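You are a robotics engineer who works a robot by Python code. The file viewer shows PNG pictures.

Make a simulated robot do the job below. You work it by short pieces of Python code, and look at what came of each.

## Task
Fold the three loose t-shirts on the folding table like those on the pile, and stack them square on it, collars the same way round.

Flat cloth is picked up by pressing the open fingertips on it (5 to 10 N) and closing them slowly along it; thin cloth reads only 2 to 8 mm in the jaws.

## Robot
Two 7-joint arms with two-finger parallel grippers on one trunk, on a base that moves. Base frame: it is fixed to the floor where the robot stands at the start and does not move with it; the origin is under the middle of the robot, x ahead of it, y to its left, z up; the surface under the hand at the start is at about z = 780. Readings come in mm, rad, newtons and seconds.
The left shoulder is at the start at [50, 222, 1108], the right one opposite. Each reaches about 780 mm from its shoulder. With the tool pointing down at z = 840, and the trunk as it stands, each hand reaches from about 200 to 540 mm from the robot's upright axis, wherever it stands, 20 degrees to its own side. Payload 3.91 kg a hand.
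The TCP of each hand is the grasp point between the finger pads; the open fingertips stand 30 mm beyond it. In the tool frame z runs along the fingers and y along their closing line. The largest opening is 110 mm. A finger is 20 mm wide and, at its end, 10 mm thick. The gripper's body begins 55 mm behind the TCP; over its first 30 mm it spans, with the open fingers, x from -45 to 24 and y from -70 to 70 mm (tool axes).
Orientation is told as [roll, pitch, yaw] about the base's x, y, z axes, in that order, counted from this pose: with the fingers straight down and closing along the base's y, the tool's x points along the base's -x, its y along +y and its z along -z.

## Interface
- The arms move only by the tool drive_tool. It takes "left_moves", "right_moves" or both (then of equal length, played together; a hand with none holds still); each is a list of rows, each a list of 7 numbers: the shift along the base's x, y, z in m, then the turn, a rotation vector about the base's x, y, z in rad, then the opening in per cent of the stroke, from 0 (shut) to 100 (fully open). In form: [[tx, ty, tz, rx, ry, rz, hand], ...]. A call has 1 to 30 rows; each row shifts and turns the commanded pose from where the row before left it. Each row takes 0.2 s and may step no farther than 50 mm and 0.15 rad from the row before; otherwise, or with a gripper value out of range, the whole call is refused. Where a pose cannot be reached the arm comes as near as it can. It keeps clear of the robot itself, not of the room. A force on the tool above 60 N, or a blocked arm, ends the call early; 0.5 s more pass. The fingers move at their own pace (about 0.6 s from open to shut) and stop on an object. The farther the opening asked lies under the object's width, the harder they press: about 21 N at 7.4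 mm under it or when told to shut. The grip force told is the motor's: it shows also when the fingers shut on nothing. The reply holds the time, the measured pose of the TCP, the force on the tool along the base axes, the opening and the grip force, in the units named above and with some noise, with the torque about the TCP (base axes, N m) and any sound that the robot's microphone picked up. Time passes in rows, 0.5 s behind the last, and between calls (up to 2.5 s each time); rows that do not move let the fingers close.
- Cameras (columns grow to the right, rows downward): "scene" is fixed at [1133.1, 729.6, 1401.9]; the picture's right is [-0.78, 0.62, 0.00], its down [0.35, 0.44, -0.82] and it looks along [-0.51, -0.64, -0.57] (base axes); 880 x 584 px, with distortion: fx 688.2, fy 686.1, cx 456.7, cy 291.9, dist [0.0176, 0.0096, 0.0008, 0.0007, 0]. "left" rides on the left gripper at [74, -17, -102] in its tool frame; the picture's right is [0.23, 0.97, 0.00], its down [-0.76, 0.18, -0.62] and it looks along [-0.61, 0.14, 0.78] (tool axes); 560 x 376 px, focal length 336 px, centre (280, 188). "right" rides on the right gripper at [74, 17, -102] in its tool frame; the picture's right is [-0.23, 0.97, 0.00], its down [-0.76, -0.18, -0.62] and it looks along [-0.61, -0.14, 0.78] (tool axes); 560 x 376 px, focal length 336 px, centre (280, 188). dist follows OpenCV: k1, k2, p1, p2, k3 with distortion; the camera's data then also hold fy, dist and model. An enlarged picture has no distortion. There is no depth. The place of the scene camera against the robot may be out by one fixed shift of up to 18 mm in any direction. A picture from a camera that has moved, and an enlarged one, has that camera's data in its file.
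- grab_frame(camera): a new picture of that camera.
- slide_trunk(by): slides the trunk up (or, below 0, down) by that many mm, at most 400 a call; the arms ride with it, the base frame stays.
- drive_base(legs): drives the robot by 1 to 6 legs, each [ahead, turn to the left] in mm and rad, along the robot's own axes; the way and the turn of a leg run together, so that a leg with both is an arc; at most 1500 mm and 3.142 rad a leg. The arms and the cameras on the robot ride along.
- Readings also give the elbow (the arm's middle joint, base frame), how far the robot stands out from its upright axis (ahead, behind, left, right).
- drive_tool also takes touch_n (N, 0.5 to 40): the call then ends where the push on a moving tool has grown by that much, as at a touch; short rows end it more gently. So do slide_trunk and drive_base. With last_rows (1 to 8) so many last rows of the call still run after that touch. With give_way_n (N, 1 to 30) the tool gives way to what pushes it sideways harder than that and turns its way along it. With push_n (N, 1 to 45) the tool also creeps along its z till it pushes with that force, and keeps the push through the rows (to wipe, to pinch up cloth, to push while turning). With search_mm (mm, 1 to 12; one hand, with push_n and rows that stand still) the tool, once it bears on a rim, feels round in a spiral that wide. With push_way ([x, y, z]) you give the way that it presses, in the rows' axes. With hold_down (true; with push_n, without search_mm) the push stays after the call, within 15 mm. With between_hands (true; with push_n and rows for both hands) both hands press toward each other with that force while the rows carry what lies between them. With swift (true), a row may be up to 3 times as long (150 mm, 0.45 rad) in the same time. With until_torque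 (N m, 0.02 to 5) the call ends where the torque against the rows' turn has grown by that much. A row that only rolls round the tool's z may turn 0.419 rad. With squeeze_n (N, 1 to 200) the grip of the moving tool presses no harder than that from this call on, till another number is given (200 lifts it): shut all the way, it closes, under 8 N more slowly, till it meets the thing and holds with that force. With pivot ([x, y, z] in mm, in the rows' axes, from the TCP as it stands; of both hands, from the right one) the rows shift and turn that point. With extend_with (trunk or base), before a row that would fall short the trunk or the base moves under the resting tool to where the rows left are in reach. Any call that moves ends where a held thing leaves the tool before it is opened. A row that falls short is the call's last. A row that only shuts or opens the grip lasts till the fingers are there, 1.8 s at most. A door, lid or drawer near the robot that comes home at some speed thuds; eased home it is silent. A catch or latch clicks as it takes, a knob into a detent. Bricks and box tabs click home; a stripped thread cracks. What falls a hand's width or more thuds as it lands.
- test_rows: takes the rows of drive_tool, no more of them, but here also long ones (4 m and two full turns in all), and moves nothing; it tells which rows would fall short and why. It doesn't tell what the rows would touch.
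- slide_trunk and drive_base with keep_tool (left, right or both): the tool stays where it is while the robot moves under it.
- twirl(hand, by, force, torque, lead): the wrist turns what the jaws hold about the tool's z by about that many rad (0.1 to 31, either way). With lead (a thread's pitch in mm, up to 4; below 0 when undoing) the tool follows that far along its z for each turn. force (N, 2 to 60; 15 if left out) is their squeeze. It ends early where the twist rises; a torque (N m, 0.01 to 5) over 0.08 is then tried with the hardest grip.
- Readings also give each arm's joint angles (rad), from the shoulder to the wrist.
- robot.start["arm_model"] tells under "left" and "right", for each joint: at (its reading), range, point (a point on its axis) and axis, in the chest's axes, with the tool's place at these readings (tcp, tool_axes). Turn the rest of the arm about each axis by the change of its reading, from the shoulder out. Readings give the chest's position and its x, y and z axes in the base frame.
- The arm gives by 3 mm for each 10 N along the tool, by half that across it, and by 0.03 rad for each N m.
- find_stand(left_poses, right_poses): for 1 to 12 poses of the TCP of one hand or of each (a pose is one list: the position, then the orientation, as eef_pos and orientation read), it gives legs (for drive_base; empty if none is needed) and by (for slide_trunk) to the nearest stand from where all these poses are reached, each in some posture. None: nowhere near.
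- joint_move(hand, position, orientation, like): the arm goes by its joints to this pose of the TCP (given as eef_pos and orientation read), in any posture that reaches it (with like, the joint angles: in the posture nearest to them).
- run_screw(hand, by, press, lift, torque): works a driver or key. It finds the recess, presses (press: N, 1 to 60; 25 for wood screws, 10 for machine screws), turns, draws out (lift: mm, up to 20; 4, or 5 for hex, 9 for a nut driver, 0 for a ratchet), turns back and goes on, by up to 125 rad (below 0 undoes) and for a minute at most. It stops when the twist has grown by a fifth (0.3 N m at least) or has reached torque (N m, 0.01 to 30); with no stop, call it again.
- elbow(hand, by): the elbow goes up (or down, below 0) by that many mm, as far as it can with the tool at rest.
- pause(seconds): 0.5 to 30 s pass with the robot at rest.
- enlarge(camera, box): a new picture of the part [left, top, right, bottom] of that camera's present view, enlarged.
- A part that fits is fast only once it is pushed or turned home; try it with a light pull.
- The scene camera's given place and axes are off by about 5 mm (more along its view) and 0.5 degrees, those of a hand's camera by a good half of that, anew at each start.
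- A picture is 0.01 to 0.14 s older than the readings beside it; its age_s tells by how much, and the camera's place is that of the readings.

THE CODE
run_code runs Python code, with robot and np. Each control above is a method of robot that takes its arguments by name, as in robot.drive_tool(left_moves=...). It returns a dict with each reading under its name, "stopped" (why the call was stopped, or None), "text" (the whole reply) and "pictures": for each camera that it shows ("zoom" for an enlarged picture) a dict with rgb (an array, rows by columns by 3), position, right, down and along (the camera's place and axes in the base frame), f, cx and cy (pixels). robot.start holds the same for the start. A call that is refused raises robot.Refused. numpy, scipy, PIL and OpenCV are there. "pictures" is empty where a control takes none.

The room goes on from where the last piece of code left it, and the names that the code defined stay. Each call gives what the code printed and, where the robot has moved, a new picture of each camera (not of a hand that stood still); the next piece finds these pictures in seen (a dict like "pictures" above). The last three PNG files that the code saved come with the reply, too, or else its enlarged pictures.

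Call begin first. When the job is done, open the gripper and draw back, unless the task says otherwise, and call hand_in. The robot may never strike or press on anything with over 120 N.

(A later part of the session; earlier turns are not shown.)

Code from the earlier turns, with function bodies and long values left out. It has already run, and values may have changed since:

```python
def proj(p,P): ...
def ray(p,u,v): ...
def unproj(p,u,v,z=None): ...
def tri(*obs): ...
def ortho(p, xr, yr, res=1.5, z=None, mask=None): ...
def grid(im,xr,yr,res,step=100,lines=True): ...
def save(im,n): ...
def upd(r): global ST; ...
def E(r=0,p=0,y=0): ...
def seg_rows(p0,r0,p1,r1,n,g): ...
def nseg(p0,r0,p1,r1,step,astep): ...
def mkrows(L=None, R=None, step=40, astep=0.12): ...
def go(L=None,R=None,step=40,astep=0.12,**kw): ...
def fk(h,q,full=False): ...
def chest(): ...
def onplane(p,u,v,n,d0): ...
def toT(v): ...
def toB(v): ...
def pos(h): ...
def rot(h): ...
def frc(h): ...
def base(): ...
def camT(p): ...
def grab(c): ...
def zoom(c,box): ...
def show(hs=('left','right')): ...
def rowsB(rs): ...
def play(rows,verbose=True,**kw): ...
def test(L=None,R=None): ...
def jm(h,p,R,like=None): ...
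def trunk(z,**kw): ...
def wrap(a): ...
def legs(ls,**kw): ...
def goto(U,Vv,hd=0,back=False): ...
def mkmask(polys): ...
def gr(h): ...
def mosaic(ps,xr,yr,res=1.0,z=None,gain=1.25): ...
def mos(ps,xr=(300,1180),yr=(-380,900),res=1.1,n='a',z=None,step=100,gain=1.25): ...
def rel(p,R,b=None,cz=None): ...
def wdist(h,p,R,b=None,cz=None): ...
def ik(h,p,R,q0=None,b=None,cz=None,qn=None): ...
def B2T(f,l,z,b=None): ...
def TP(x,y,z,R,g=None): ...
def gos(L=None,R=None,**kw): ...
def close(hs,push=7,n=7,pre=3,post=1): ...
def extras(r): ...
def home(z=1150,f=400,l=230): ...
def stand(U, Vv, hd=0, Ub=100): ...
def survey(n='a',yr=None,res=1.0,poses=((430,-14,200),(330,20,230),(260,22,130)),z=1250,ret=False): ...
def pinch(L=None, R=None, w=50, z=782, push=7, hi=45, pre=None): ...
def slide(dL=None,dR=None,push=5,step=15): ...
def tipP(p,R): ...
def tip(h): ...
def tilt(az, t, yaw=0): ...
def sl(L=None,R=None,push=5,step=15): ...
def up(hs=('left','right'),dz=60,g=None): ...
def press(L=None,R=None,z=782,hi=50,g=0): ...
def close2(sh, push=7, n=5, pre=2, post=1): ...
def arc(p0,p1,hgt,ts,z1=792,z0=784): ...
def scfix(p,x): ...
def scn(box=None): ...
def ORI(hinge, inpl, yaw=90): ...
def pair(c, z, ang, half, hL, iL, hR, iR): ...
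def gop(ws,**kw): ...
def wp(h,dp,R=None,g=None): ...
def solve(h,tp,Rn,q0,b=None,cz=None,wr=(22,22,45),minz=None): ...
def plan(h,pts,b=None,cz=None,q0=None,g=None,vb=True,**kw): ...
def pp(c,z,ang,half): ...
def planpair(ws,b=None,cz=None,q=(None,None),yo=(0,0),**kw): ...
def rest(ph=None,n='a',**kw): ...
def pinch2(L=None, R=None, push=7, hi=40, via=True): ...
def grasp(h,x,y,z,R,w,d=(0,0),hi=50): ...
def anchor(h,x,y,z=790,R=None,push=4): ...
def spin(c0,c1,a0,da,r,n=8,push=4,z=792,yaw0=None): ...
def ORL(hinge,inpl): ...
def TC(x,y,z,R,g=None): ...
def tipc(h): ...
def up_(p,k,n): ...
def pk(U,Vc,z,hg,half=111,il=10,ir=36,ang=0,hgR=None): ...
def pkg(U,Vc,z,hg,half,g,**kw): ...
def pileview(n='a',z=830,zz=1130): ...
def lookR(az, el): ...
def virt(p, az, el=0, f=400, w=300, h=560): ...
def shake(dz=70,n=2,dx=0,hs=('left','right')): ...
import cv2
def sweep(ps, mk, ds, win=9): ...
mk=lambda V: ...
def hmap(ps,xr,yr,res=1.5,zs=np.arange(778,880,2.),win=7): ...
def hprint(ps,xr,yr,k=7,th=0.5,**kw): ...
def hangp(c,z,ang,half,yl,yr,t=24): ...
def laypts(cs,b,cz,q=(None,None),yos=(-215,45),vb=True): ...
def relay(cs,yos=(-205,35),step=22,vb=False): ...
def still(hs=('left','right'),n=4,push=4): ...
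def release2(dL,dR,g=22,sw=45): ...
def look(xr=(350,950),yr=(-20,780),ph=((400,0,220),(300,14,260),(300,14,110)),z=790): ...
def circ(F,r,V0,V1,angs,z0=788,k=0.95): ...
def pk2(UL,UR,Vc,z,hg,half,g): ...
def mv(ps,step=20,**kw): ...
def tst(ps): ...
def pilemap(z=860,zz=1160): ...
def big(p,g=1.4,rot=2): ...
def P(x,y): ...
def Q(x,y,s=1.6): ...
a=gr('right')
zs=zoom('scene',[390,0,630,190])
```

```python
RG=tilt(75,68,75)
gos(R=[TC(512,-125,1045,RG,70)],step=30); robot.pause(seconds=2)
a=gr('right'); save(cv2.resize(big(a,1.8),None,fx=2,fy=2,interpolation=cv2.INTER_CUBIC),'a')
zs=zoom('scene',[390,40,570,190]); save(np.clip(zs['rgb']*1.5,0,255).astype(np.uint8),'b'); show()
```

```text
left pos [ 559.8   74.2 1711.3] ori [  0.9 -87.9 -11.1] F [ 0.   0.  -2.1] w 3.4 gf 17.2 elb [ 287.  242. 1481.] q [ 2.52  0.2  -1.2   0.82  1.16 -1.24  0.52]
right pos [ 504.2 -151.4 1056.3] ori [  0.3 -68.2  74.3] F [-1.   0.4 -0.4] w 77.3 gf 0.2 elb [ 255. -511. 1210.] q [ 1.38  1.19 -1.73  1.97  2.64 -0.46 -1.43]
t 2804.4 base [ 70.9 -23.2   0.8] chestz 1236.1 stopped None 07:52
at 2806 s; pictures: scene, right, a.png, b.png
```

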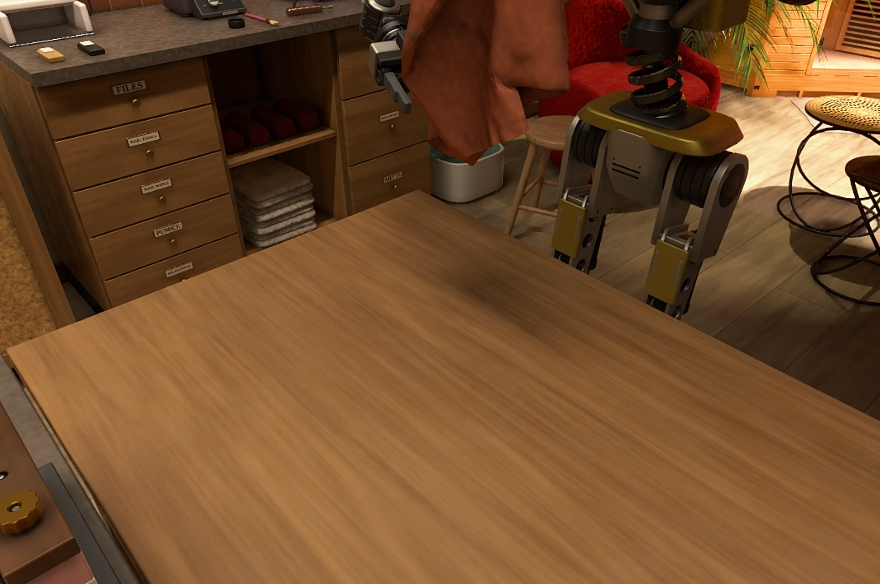

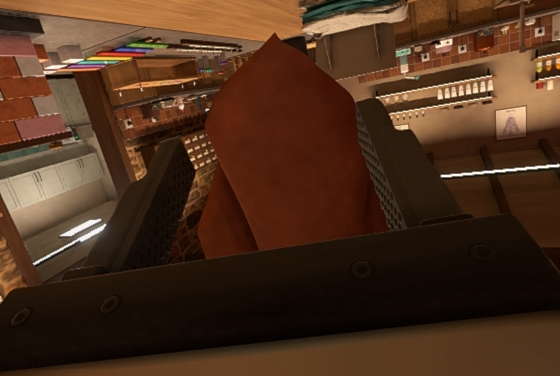

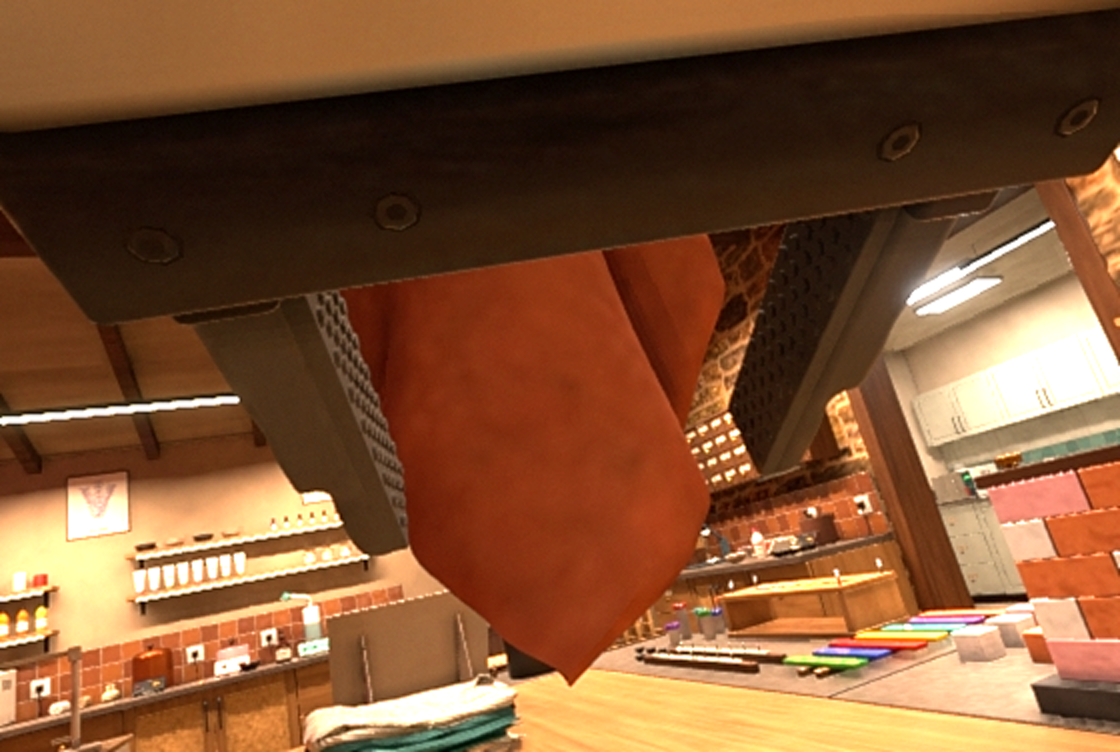

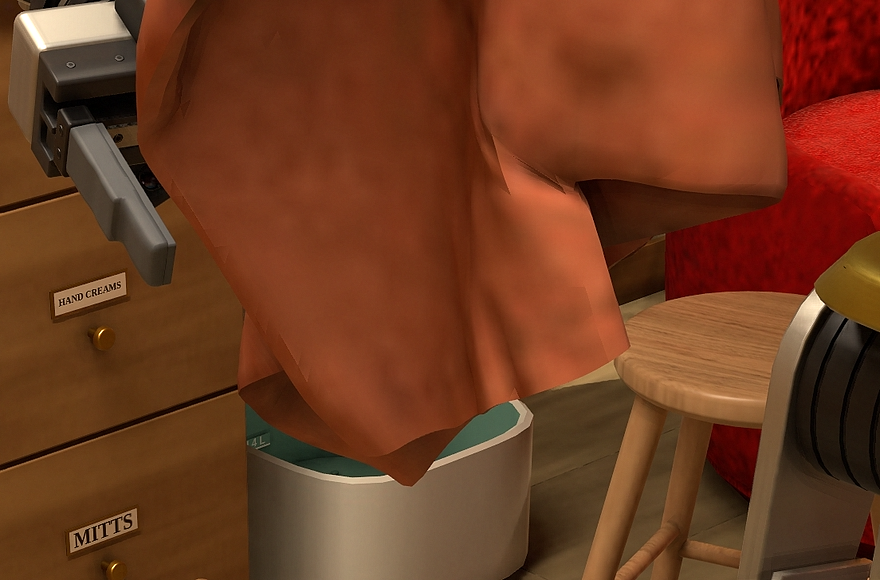

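```python
def Q2(x,y): return (559.5-x/2,375.5-y/2)
print('tip',tri((a,*Q2(571,686)),(zs,412,486)))
for q in [(710,505),(695,555)]: print('far side',q,tri((a,*Q2(*q)),(zs,238,388)))
print('near side',tri((a,*Q2(410,545)),(zs,470,420)))
gos(R=[TC(470,-110,1030,tilt(45,62,45),70)],step=30); robot.pause(seconds=1)
b=gr('right'); save(cv2.resize(big(b,1.8),None,fx=2,fy=2,interpolation=cv2.INTER_CUBIC),'a'); show()
```

```text
tip (array([541. , -18.1, 988.1]), [1.2, 1.2])
far side (710, 505) (array([ 604. ,  -41.1, 1038.1]), [0.1, 0.1])
far side (695, 555) (array([ 575. ,  -72.3, 1021.7]), [2.2, 2.2])
near side (array([ 506. ,  -10.5, 1028.9]), [21.4, 21.4])
left pos [ 559.9   74.4 1711.3] ori [  0.5 -87.9 -10.7] F [ 0.7 -0.3 -1.3] w 3.4 gf 17.5 elb [ 287.  245. 1486.] q [ 2.52  0.2  -1.2   0.83  1.16 -1.24  0.53]
right pos [ 450.6 -129.8 1044.5] ori [  0.1 -61.8  44.9] F [-0.  -0.5  0.2] w 77.3 gf 0.1 elb [ 291. -485. 1293.] q [ 2.    1.   -2.57  2.47  2.83  0.6  -1.28]
t 2808.0 base [ 70.9 -23.1   0.8] chestz 1237.7 stopped None 07:53
at 2809 s; pictures: scene, right, a.png
```

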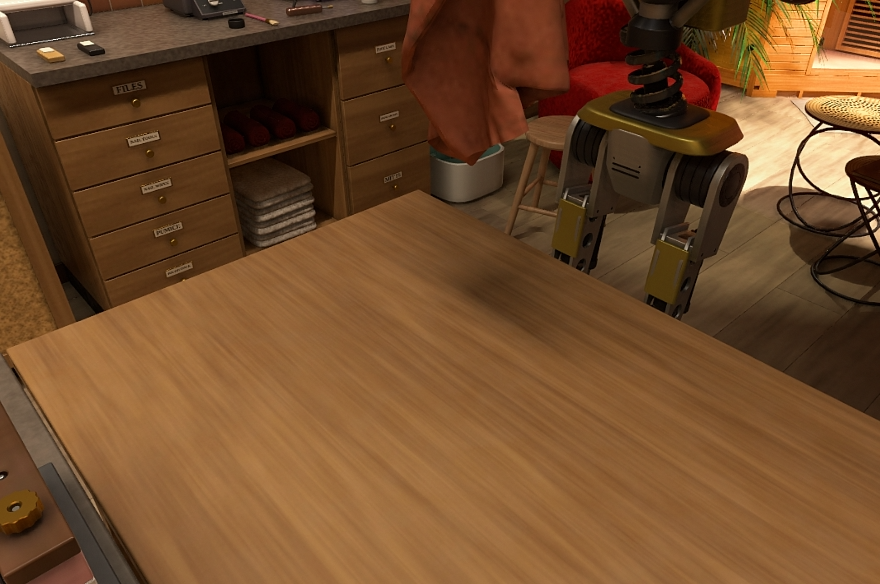

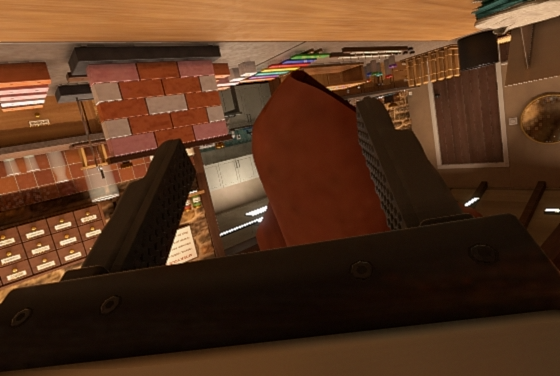

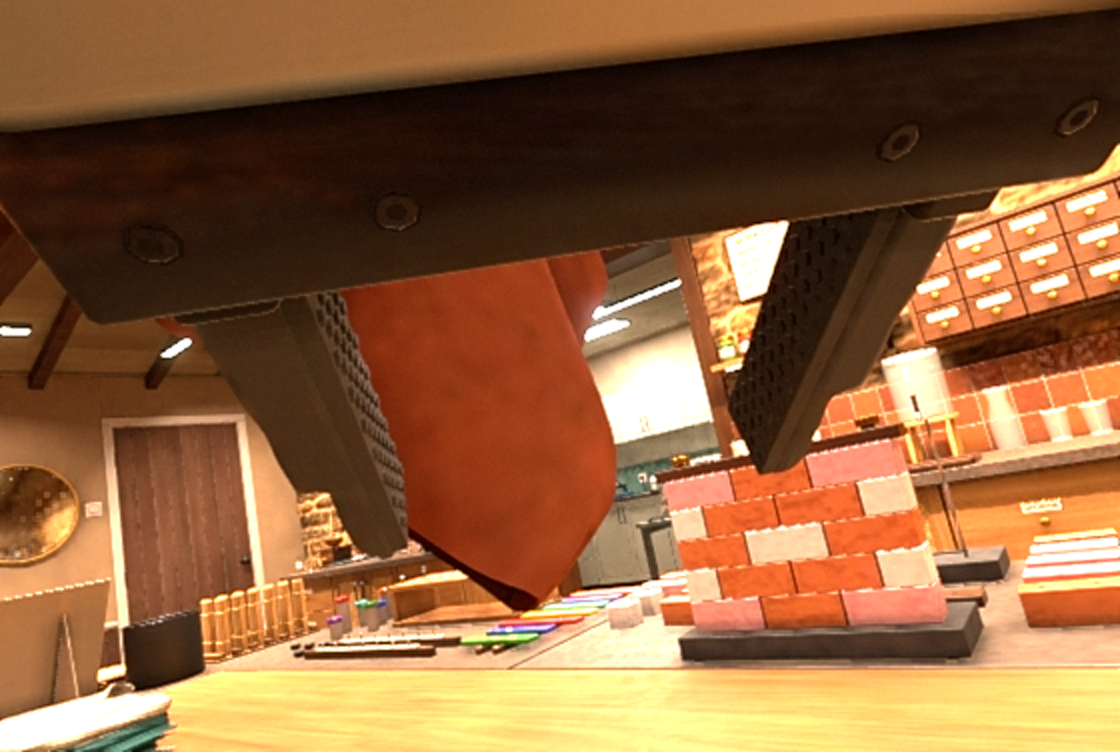

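```python
gos(R=[TC(512,-135,1045,tilt(75,60,75),70),TC(520,-200,1010,tilt(50,35,50),70)],step=30); show()
gos(L=[TC(650,70,1650,tilt(-10,88,-10))],step=12)
RG=tilt(15,55,15)
gos(R=[TC(535,-45,1000,RG,60)],step=30); robot.pause(seconds=3)
b=gr('right'); save(cv2.resize(big(b,1.8),None,fx=2,fy=2,interpolation=cv2.INTER_CUBIC),'a')
zs=zoom('scene',[350,90,530,240]); save(np.clip(zs['rgb']*1.5,0,255).astype(np.uint8),'b'); show()
```

```text
left pos [ 559.9   74.4 1711.1] ori [  0.4 -87.8 -10.6] F [-0.6  0.2 -0.7] w 3.4 gf 17.3 elb [ 286.  249. 1481.] q [ 2.51  0.21 -1.2   0.85  1.16 -1.25  0.54]
right pos [ 510.7 -214.1 1034.3] ori [  0.1 -35.1  50.2] F [ 0.4 -1.1  0.1] w 77.3 gf 0.0 elb [ 267. -500. 1300.] q [ 2.07  1.1  -2.34  2.12  1.53 -0.58  0.1 ]
t 2811.8 base [ 70.9 -23.1   0.8] chestz 1239.5 stopped None 07:53
left pos [ 620.9   74.9 1651.1] ori [  1.5 -87.9 -11.9] F [-0.3  0.8 -0.8] w 3.4 gf 17.3 elb [ 324.  266. 1445.] q [ 2.35  0.28 -1.23  0.99  1.07 -1.14  0.63]
right pos [ 511.3  -49.7 1016.5] ori [  0.  -55.1  15. ] F [ 0.1 -0.2  0.4] w 66.0 gf 0.1 elb [ 396. -367. 1201.] q [ 1.45  0.51 -1.88  2.2   0.27 -1.38  1.72]
t 2815.8 base [ 70.9 -23.2   0.8] chestz 1237.9 stopped None 07:54
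at 2819 s; pictures: scene, right, left, a.png, b.png
```

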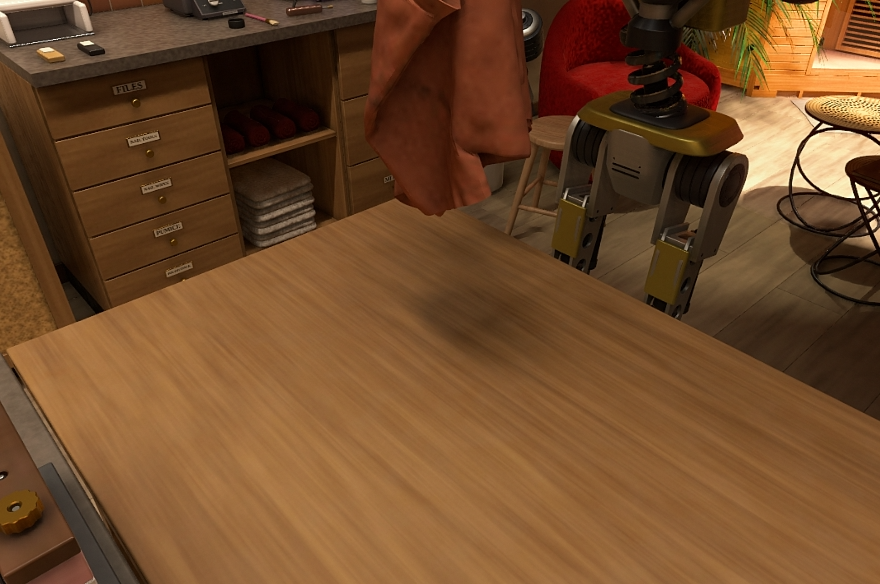

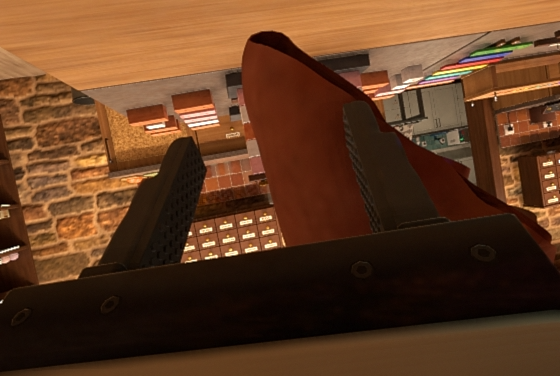

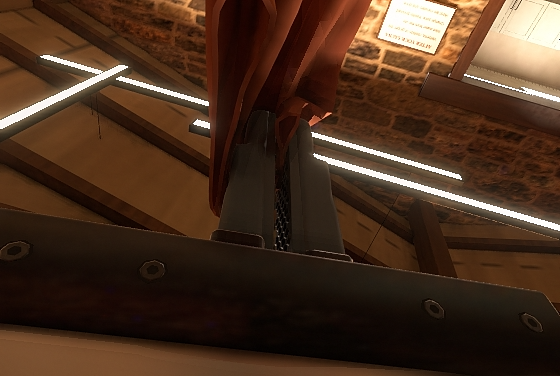

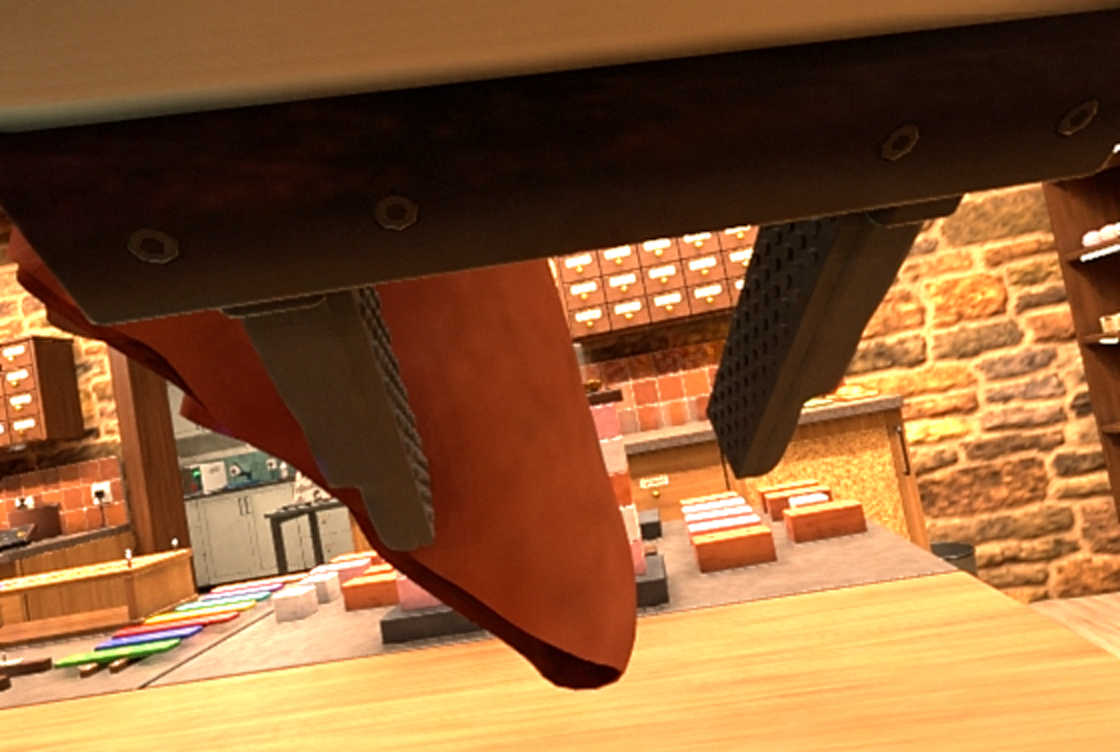

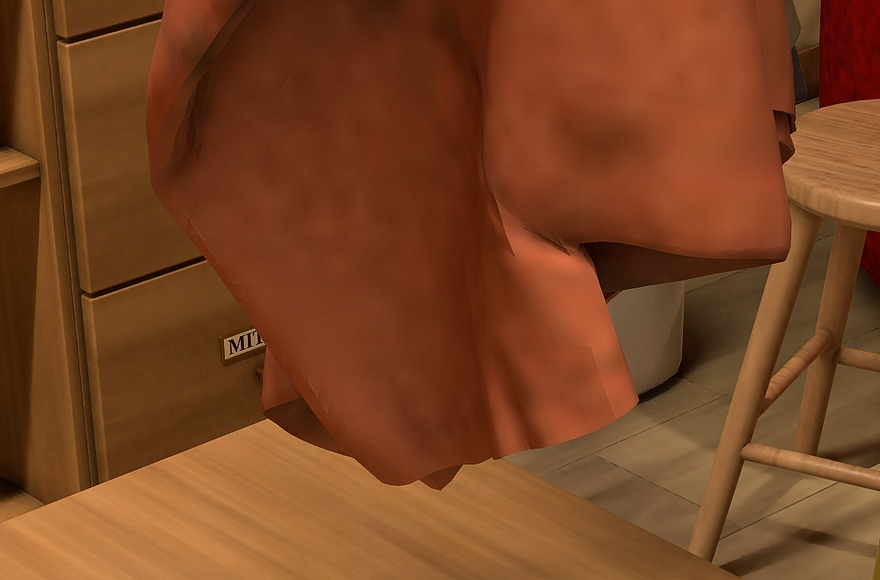

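```python
print('tip',tri((b,*Q2(590,688)),(zs,440,490)))
RG=tilt(0,68,0)
gos(R=[TC(545,-25,935,RG,80),TC(620,-18,915,RG,80),TC(620,-18,946,RG,80)],step=15)
b=gr('right'); save(cv2.resize(big(b,1.8),None,fx=2,fy=2,interpolation=cv2.INTER_CUBIC),'a')
zs=zoom('scene',[350,120,530,270]); save(np.clip(zs['rgb']*1.5,0,255).astype(np.uint8),'b'); show()
```

```text
tip (array([598.5, -29. , 925.4]), [4.0, 4.0])
left pos [ 622.3   75.7 1653.1] ori [  0.7 -87.9 -11. ] F [ 1.   0.3 -0.3] w 3.4 gf 17.1 elb [ 325.  269. 1448.] q [ 2.35  0.28 -1.23  1.    1.07 -1.14  0.63]
right pos [593.5 -19.3 957.8] ori [ -0.2 -67.8   0.2] F [ 0.1 -0.   0. ] w 87.9 gf 0.0 elb [ 407. -284. 1138.] q [ 1.25  0.22 -1.92  1.68 -0.01 -1.46  1.92]
t 2822.0 base [ 70.9 -23.1   0.8] chestz 1238.3 stopped None 07:55
at 2822 s; pictures: scene, right, a.png, b.png
```

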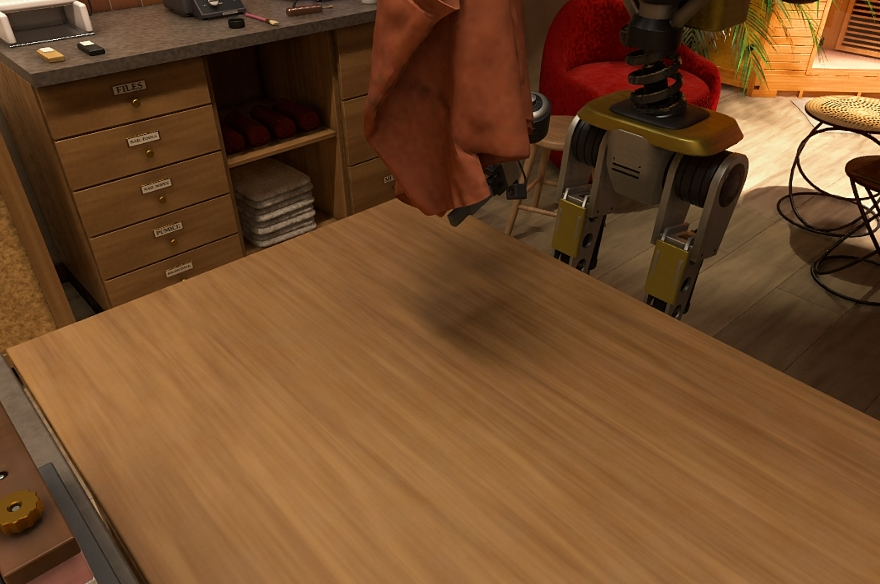

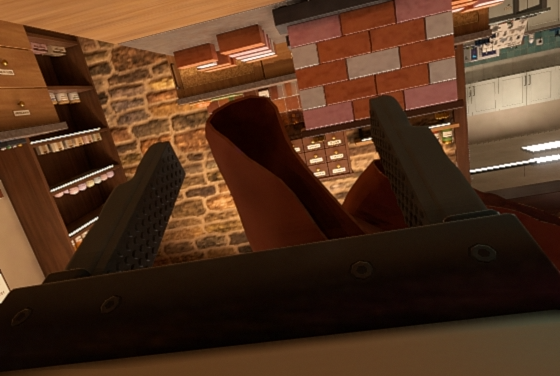

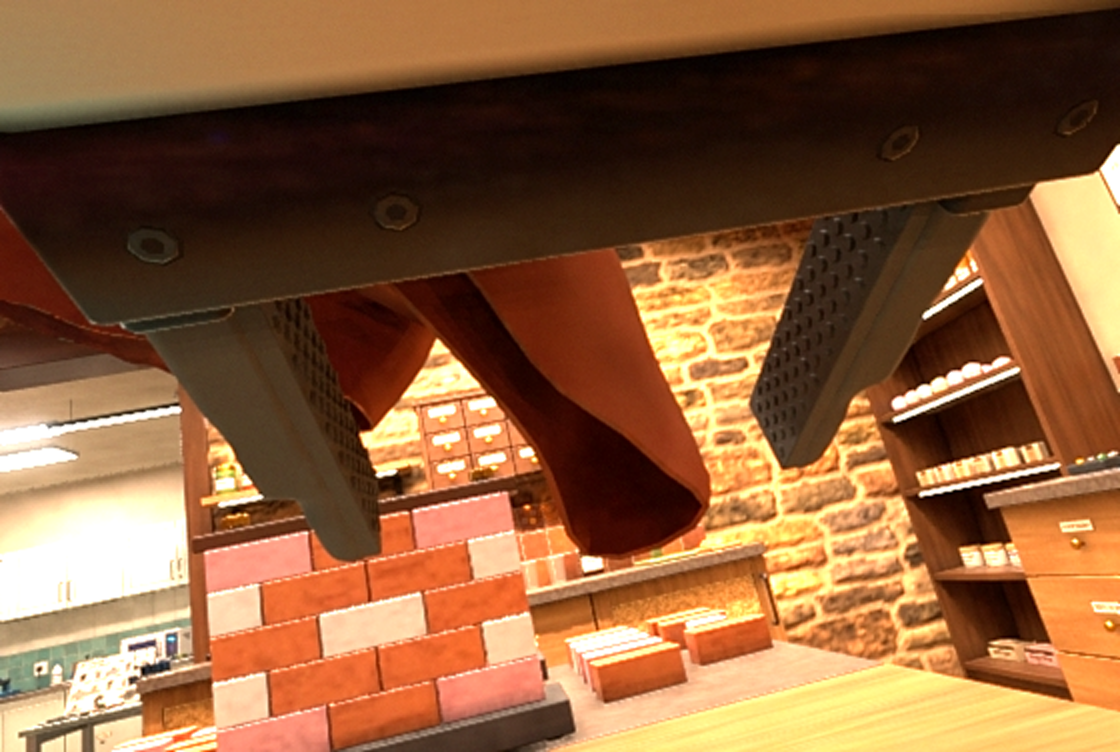

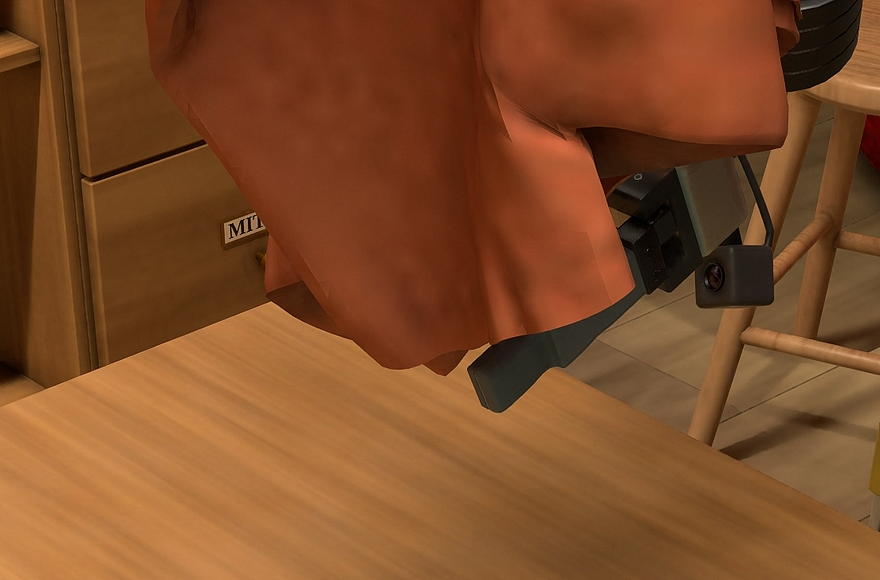

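```python
gos(R=[TC(626,-28,948,RG,70)],step=10)
play({'right':[[0,0,0,0,0,0,g] for g in (50,30,12,0,0,0)]})
b=gr('right'); save(cv2.resize(big(b,1.8),None,fx=2,fy=2,interpolation=cv2.INTER_CUBIC),'a')
zs=zoom('scene',[350,120,530,270]); save(np.clip(zs['rgb']*1.5,0,255).astype(np.uint8),'b'); show()
```

```text
left pos [ 622.3   75.7 1653.1] ori [  0.7 -87.9 -10.8] F [-1.   0.2 -0.6] w 3.4 gf 16.5 elb [ 325.  269. 1448.] q [ 2.34  0.28 -1.23  1.    1.06 -1.14  0.63]
right pos [598.9 -29.  959.1] ori [ -0.2 -67.8   0.2] F [-0.8  0.3 -0.2] w 3.4 gf 21.2 elb [ 405. -293. 1140.] q [ 1.26  0.25 -1.93  1.68 -0.   -1.44  1.92]
t 2825.6 base [ 70.9 -23.1   0.8] chestz 1239.0 stopped None 07:56
at 2826 s; pictures: scene, right, a.png, b.png
```

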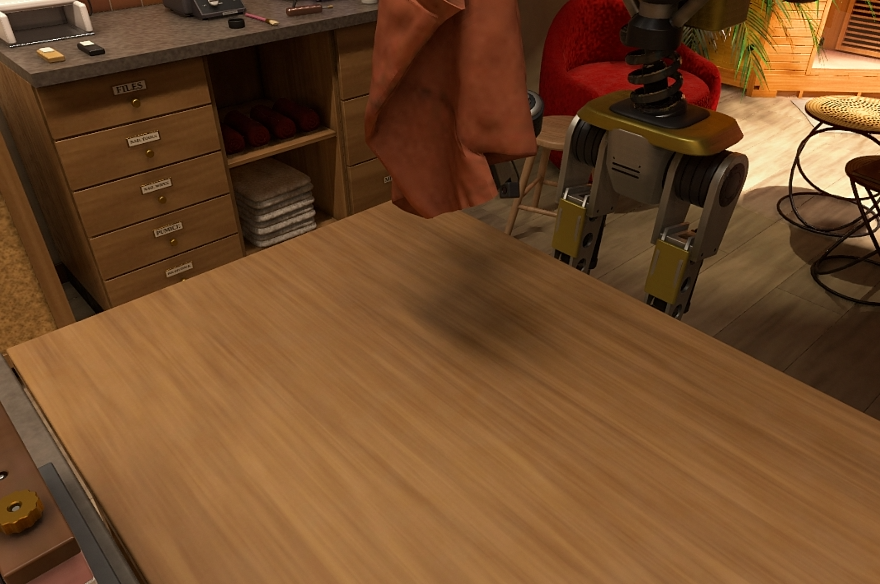

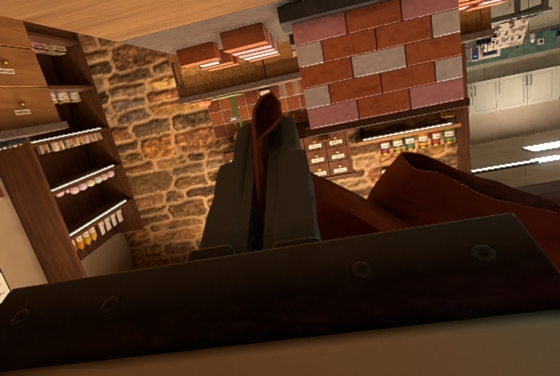

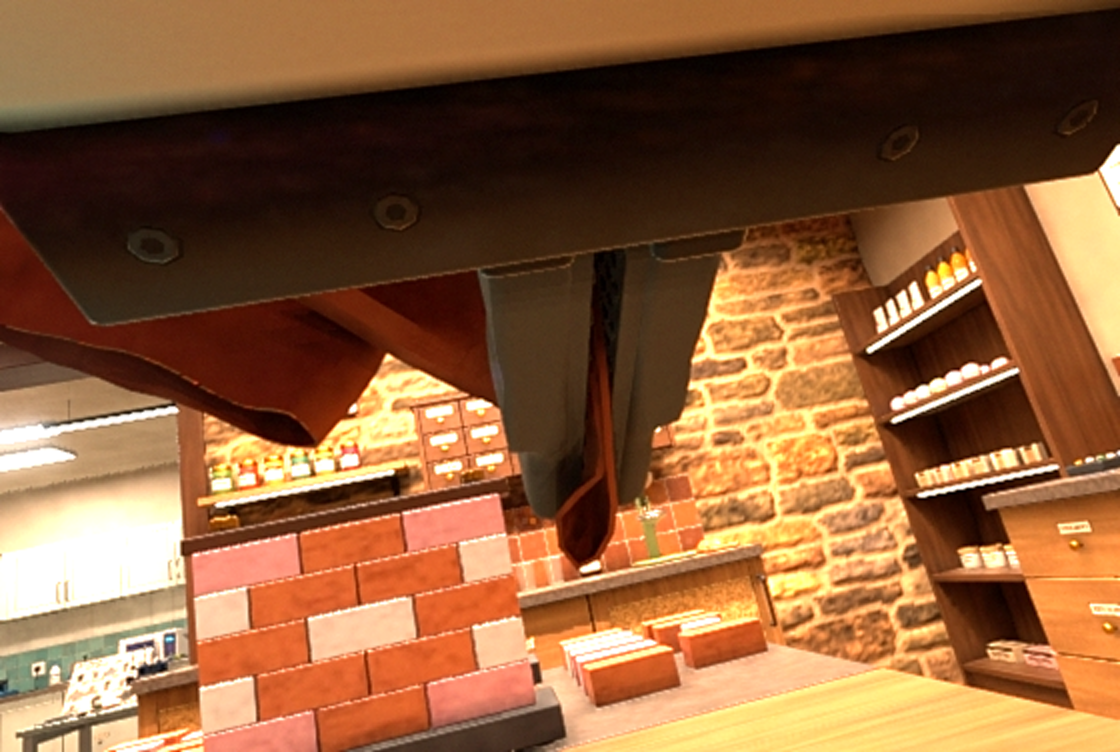

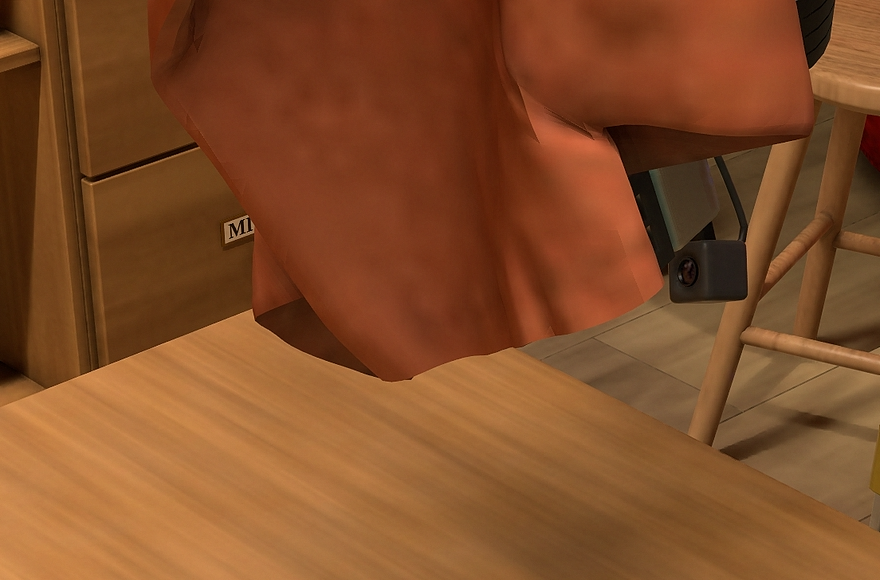

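```python
gos(R=[TC(610,-150,1060,tilt(0,50,0)),TC(580,-160,1200,tilt(0,30,0)),TC(560,-110,1330,tilt(0,22,0))],L=[TC(690,240,1480,tilt(0,80,0)),TC(760,260,1150,tilt(0,65,0)),TC(790,130,850,tilt(-5,55,-5))],step=30)
scn([250,0,850,420]); show()
```

```text
left pos [761.4 130.7 865.7] ori [  0.5 -55.   -5.2] F [0.2 0.4 0. ] w 3.3 gf 16.5 elb [ 380.  265. 1103.] q [ 1.09  0.27 -1.6   0.78  0.27 -0.45  1.3 ]
right pos [ 546.3 -109.6 1357.1] ori [ -0.1 -22.4   0.1] F [ 0.3  0.6 -0.9] w 3.4 gf 21.1 elb [ 356. -336. 1401.] q [ 2.19  0.4  -1.44  1.39  1.74 -1.83  1.03]
t 2832.9 base [ 70.9 -23.1   0.8] chestz 1238.2 stopped None 07:57
at 2833 s; pictures: scene, right, left, 2851_zoom.png
```

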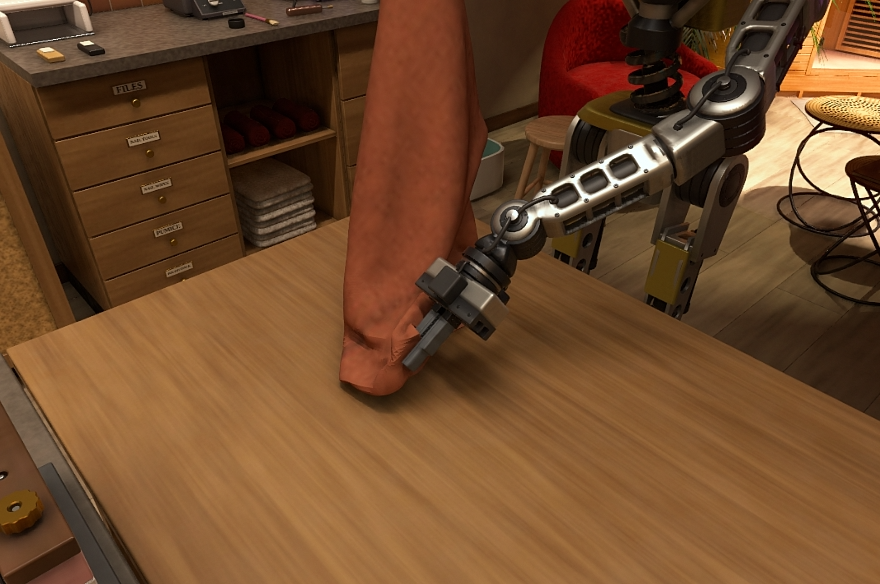

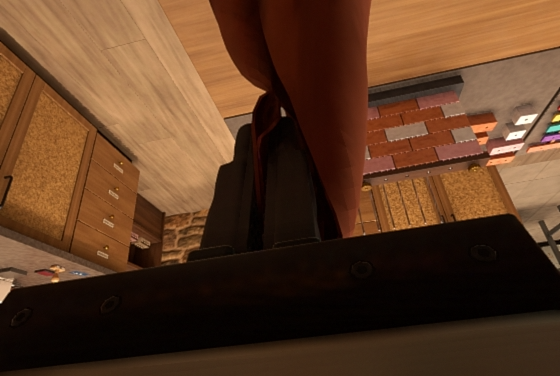

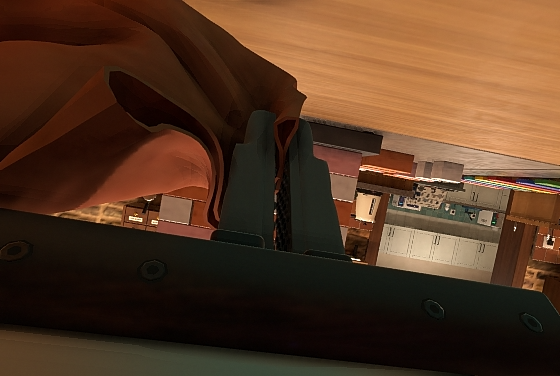

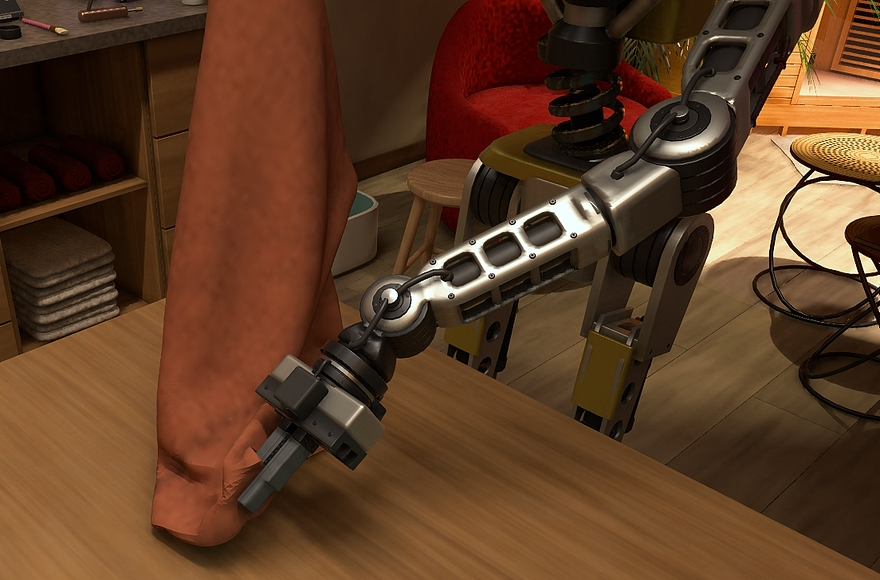

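```python
gos(L=[wp('left',[0,0,0],None,45),wp('left',[-50,30,-5],None,60),wp('left',[-110,90,40],None,100),(np.array([520,300,1000.]),tilt(-60,40,-60),100),(np.array([470,220,1010.]),tilt(-68,50,-68),100)],step=30)
robot.pause(seconds=1.5)
a=gr('left'); save(cv2.resize(big(a,1.5),None,fx=2,fy=2,interpolation=cv2.INTER_CUBIC),'a')
zs=zoom('scene',[300,60,620,400]); save(np.clip(zs['rgb']*1.3,0,255).astype(np.uint8),'b'); show()
```

```text
left pos [ 471.7  221.3 1011.2] ori [  0.1 -50.  -68. ] F [0.2 0.1 0. ] w 110.0 gf 0.0 elb [ 150.  462. 1095.] q [ 0.1   1.08 -0.17  2.    1.72 -1.09 -0.85]
right pos [ 546.7 -109.7 1356.7] ori [  0.2 -22.1  -0.1] F [-0.3 -0.1 -1.1] w 3.4 gf 21.2 elb [ 358. -337. 1401.] q [ 2.18  0.4  -1.44  1.38  1.74 -1.83  1.03]
t 2842.2 base [ 71.  -23.1   0.8] chestz 1238.6 stopped None 07:59
at 2844 s; pictures: scene, left, a.png, b.png
```

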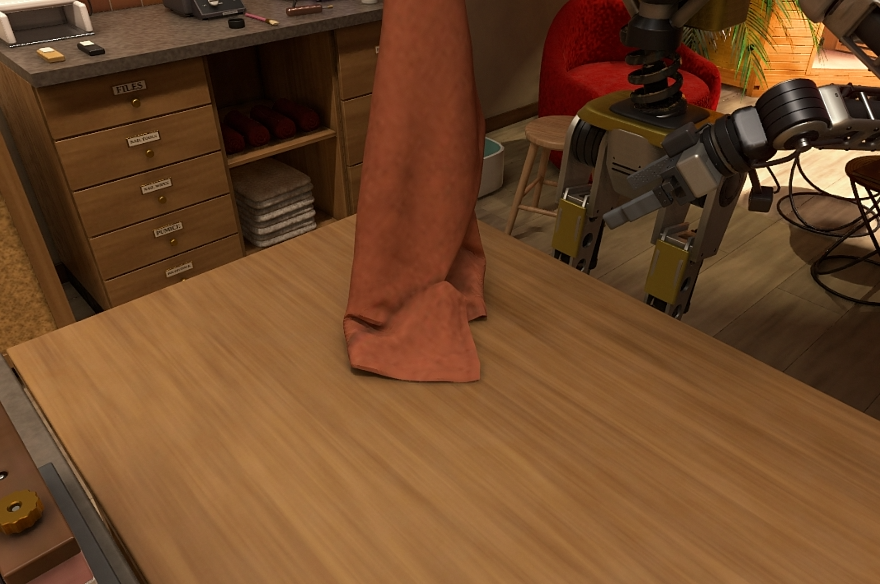

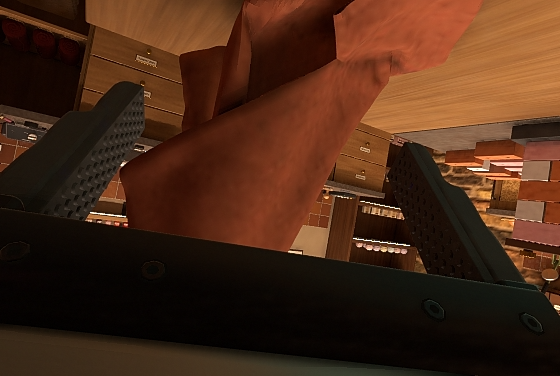

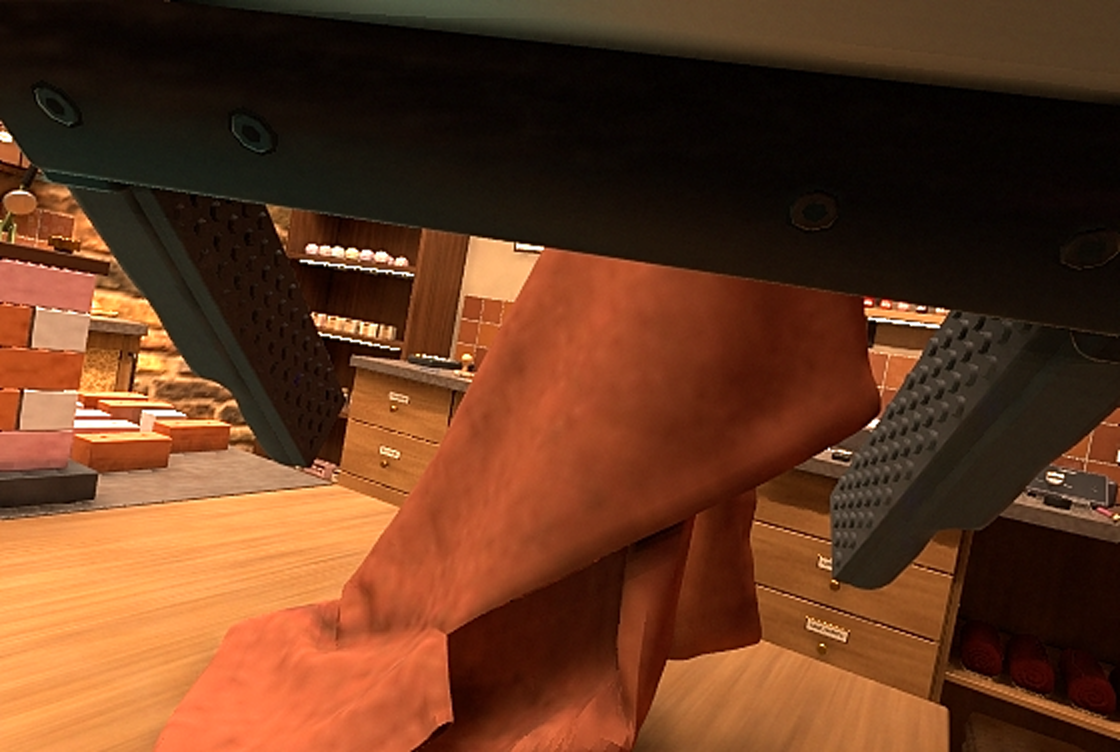

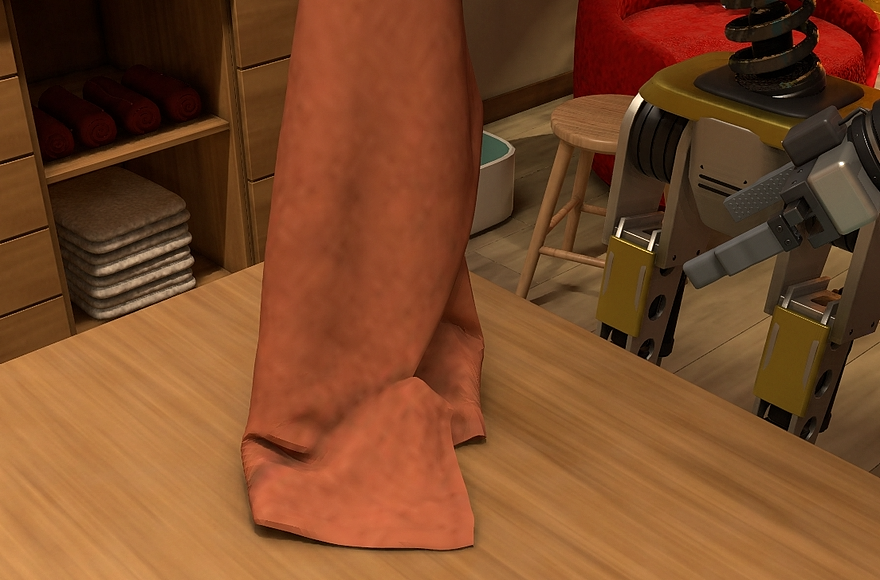

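```python
print(tri((a,*Q2(878,410)),(zs,483,130)))
print('armpit',tri((a,*Q2(445,632)),(zs,415,378)))
gos(L=[(np.array([420,120,1060.]),tilt(-72,45,-72),100)],step=30)
b=gr('left'); save(cv2.resize(big(b,1.5),None,fx=2,fy=2,interpolation=cv2.INTER_CUBIC),'a'); show()
```

```text
(array([ 450. ,  -77.3, 1005.2]), [13.4, 13.4])
armpit (array([632.8,  24. , 849.5]), [0.1, 0.1])
left pos [ 419.4  119.4 1060.6] ori [ -0.3 -44.8 -71.8] F [0.1 0.7 0. ] w 110.0 gf 0.1 elb [ 198.  446. 1086.] q [ 0.39  0.99 -0.4   2.34  1.47 -1.24 -0.34]
right pos [ 546.6 -109.9 1356.8] ori [  0.2 -22.1  -0.1] F [ 0.1  0.1 -0.6] w 3.4 gf 21.0 elb [ 359. -338. 1401.] q [ 2.18  0.4  -1.44  1.38  1.74 -1.83  1.03]
t 2845.2 base [ 70.9 -23.1   0.8] chestz 1237.8 stopped None 07:59
at 2845 s; pictures: scene, left, a.png
```

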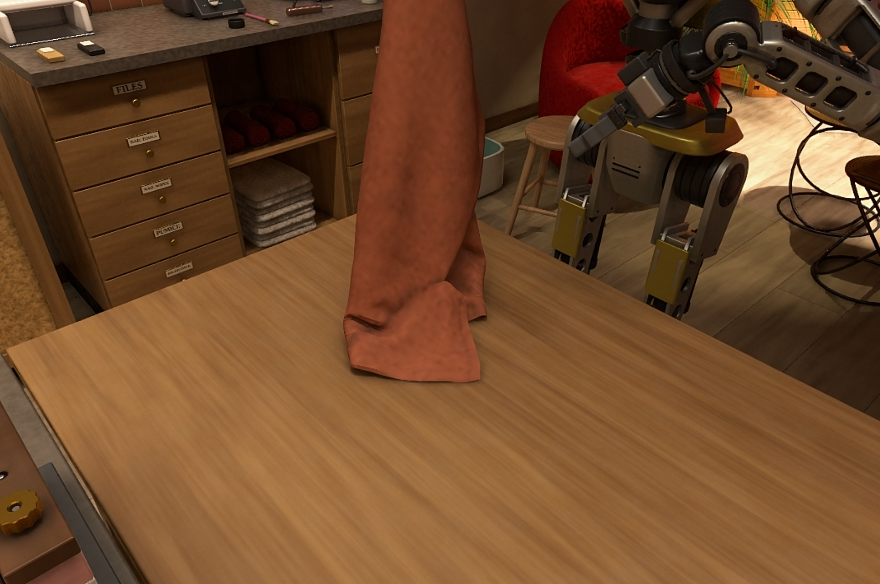

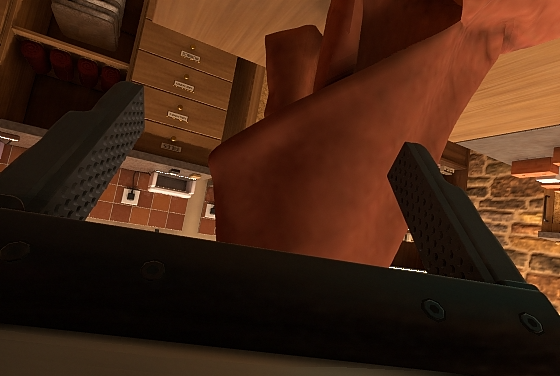

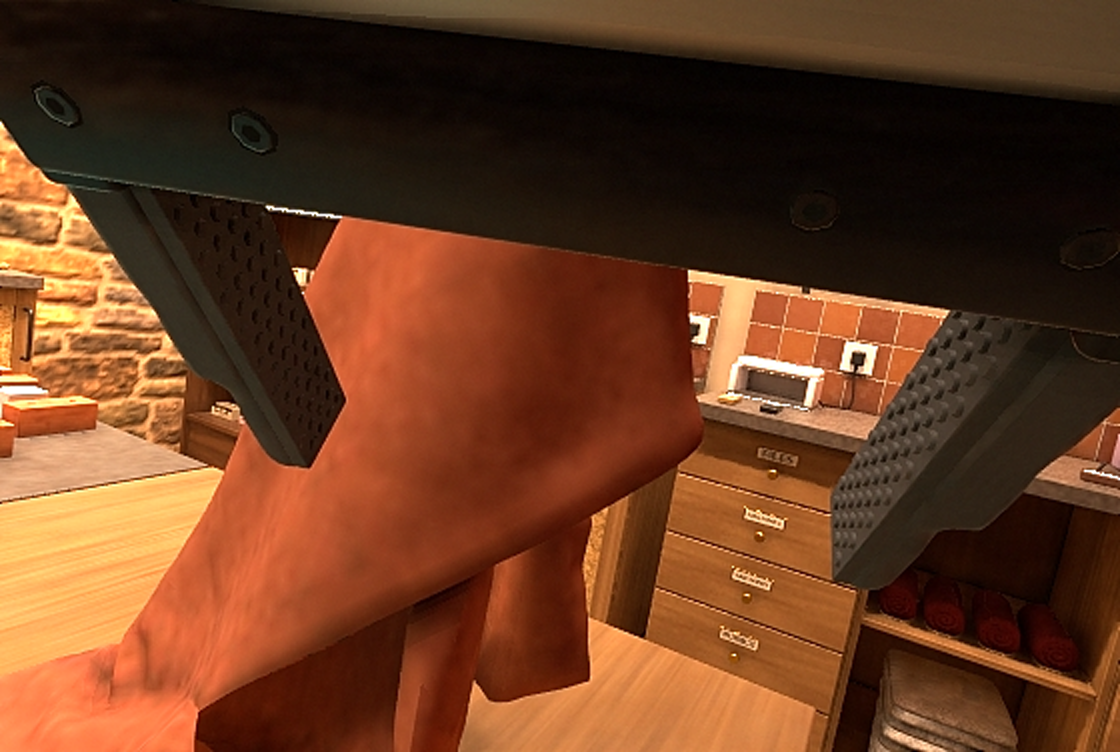

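```python
X,e=tri((a,*Q2(878,408)),(b,*Q2(701,438))); print(X,e)
zs2=zoom('scene',[420,70,540,190]); save(np.clip(zs2['rgb']*1.5,0,255).astype(np.uint8),'b')
def proj(p,X):
    d=np.array(X,float)-p['position']; z=d@p['along']; return (round(p['cx']+p['f']*(d@p['right'])/z,1),round(p['cy']+p['f']*(d@p['down'])/z,1))
print(proj(zs2,X), zs2['position'], a['position'], b['position'])
```

```text
[ 446.  -105.3 1017.7] [0.6, 0.6]
(np.float64(427.1), np.float64(216.8)) [1184.61  642.59 1401.9 ] [ 409.61  330.22 1020.1 ] [ 366.2   231.69 1080.6 ]
at 2845 s; pictures: b.png
```

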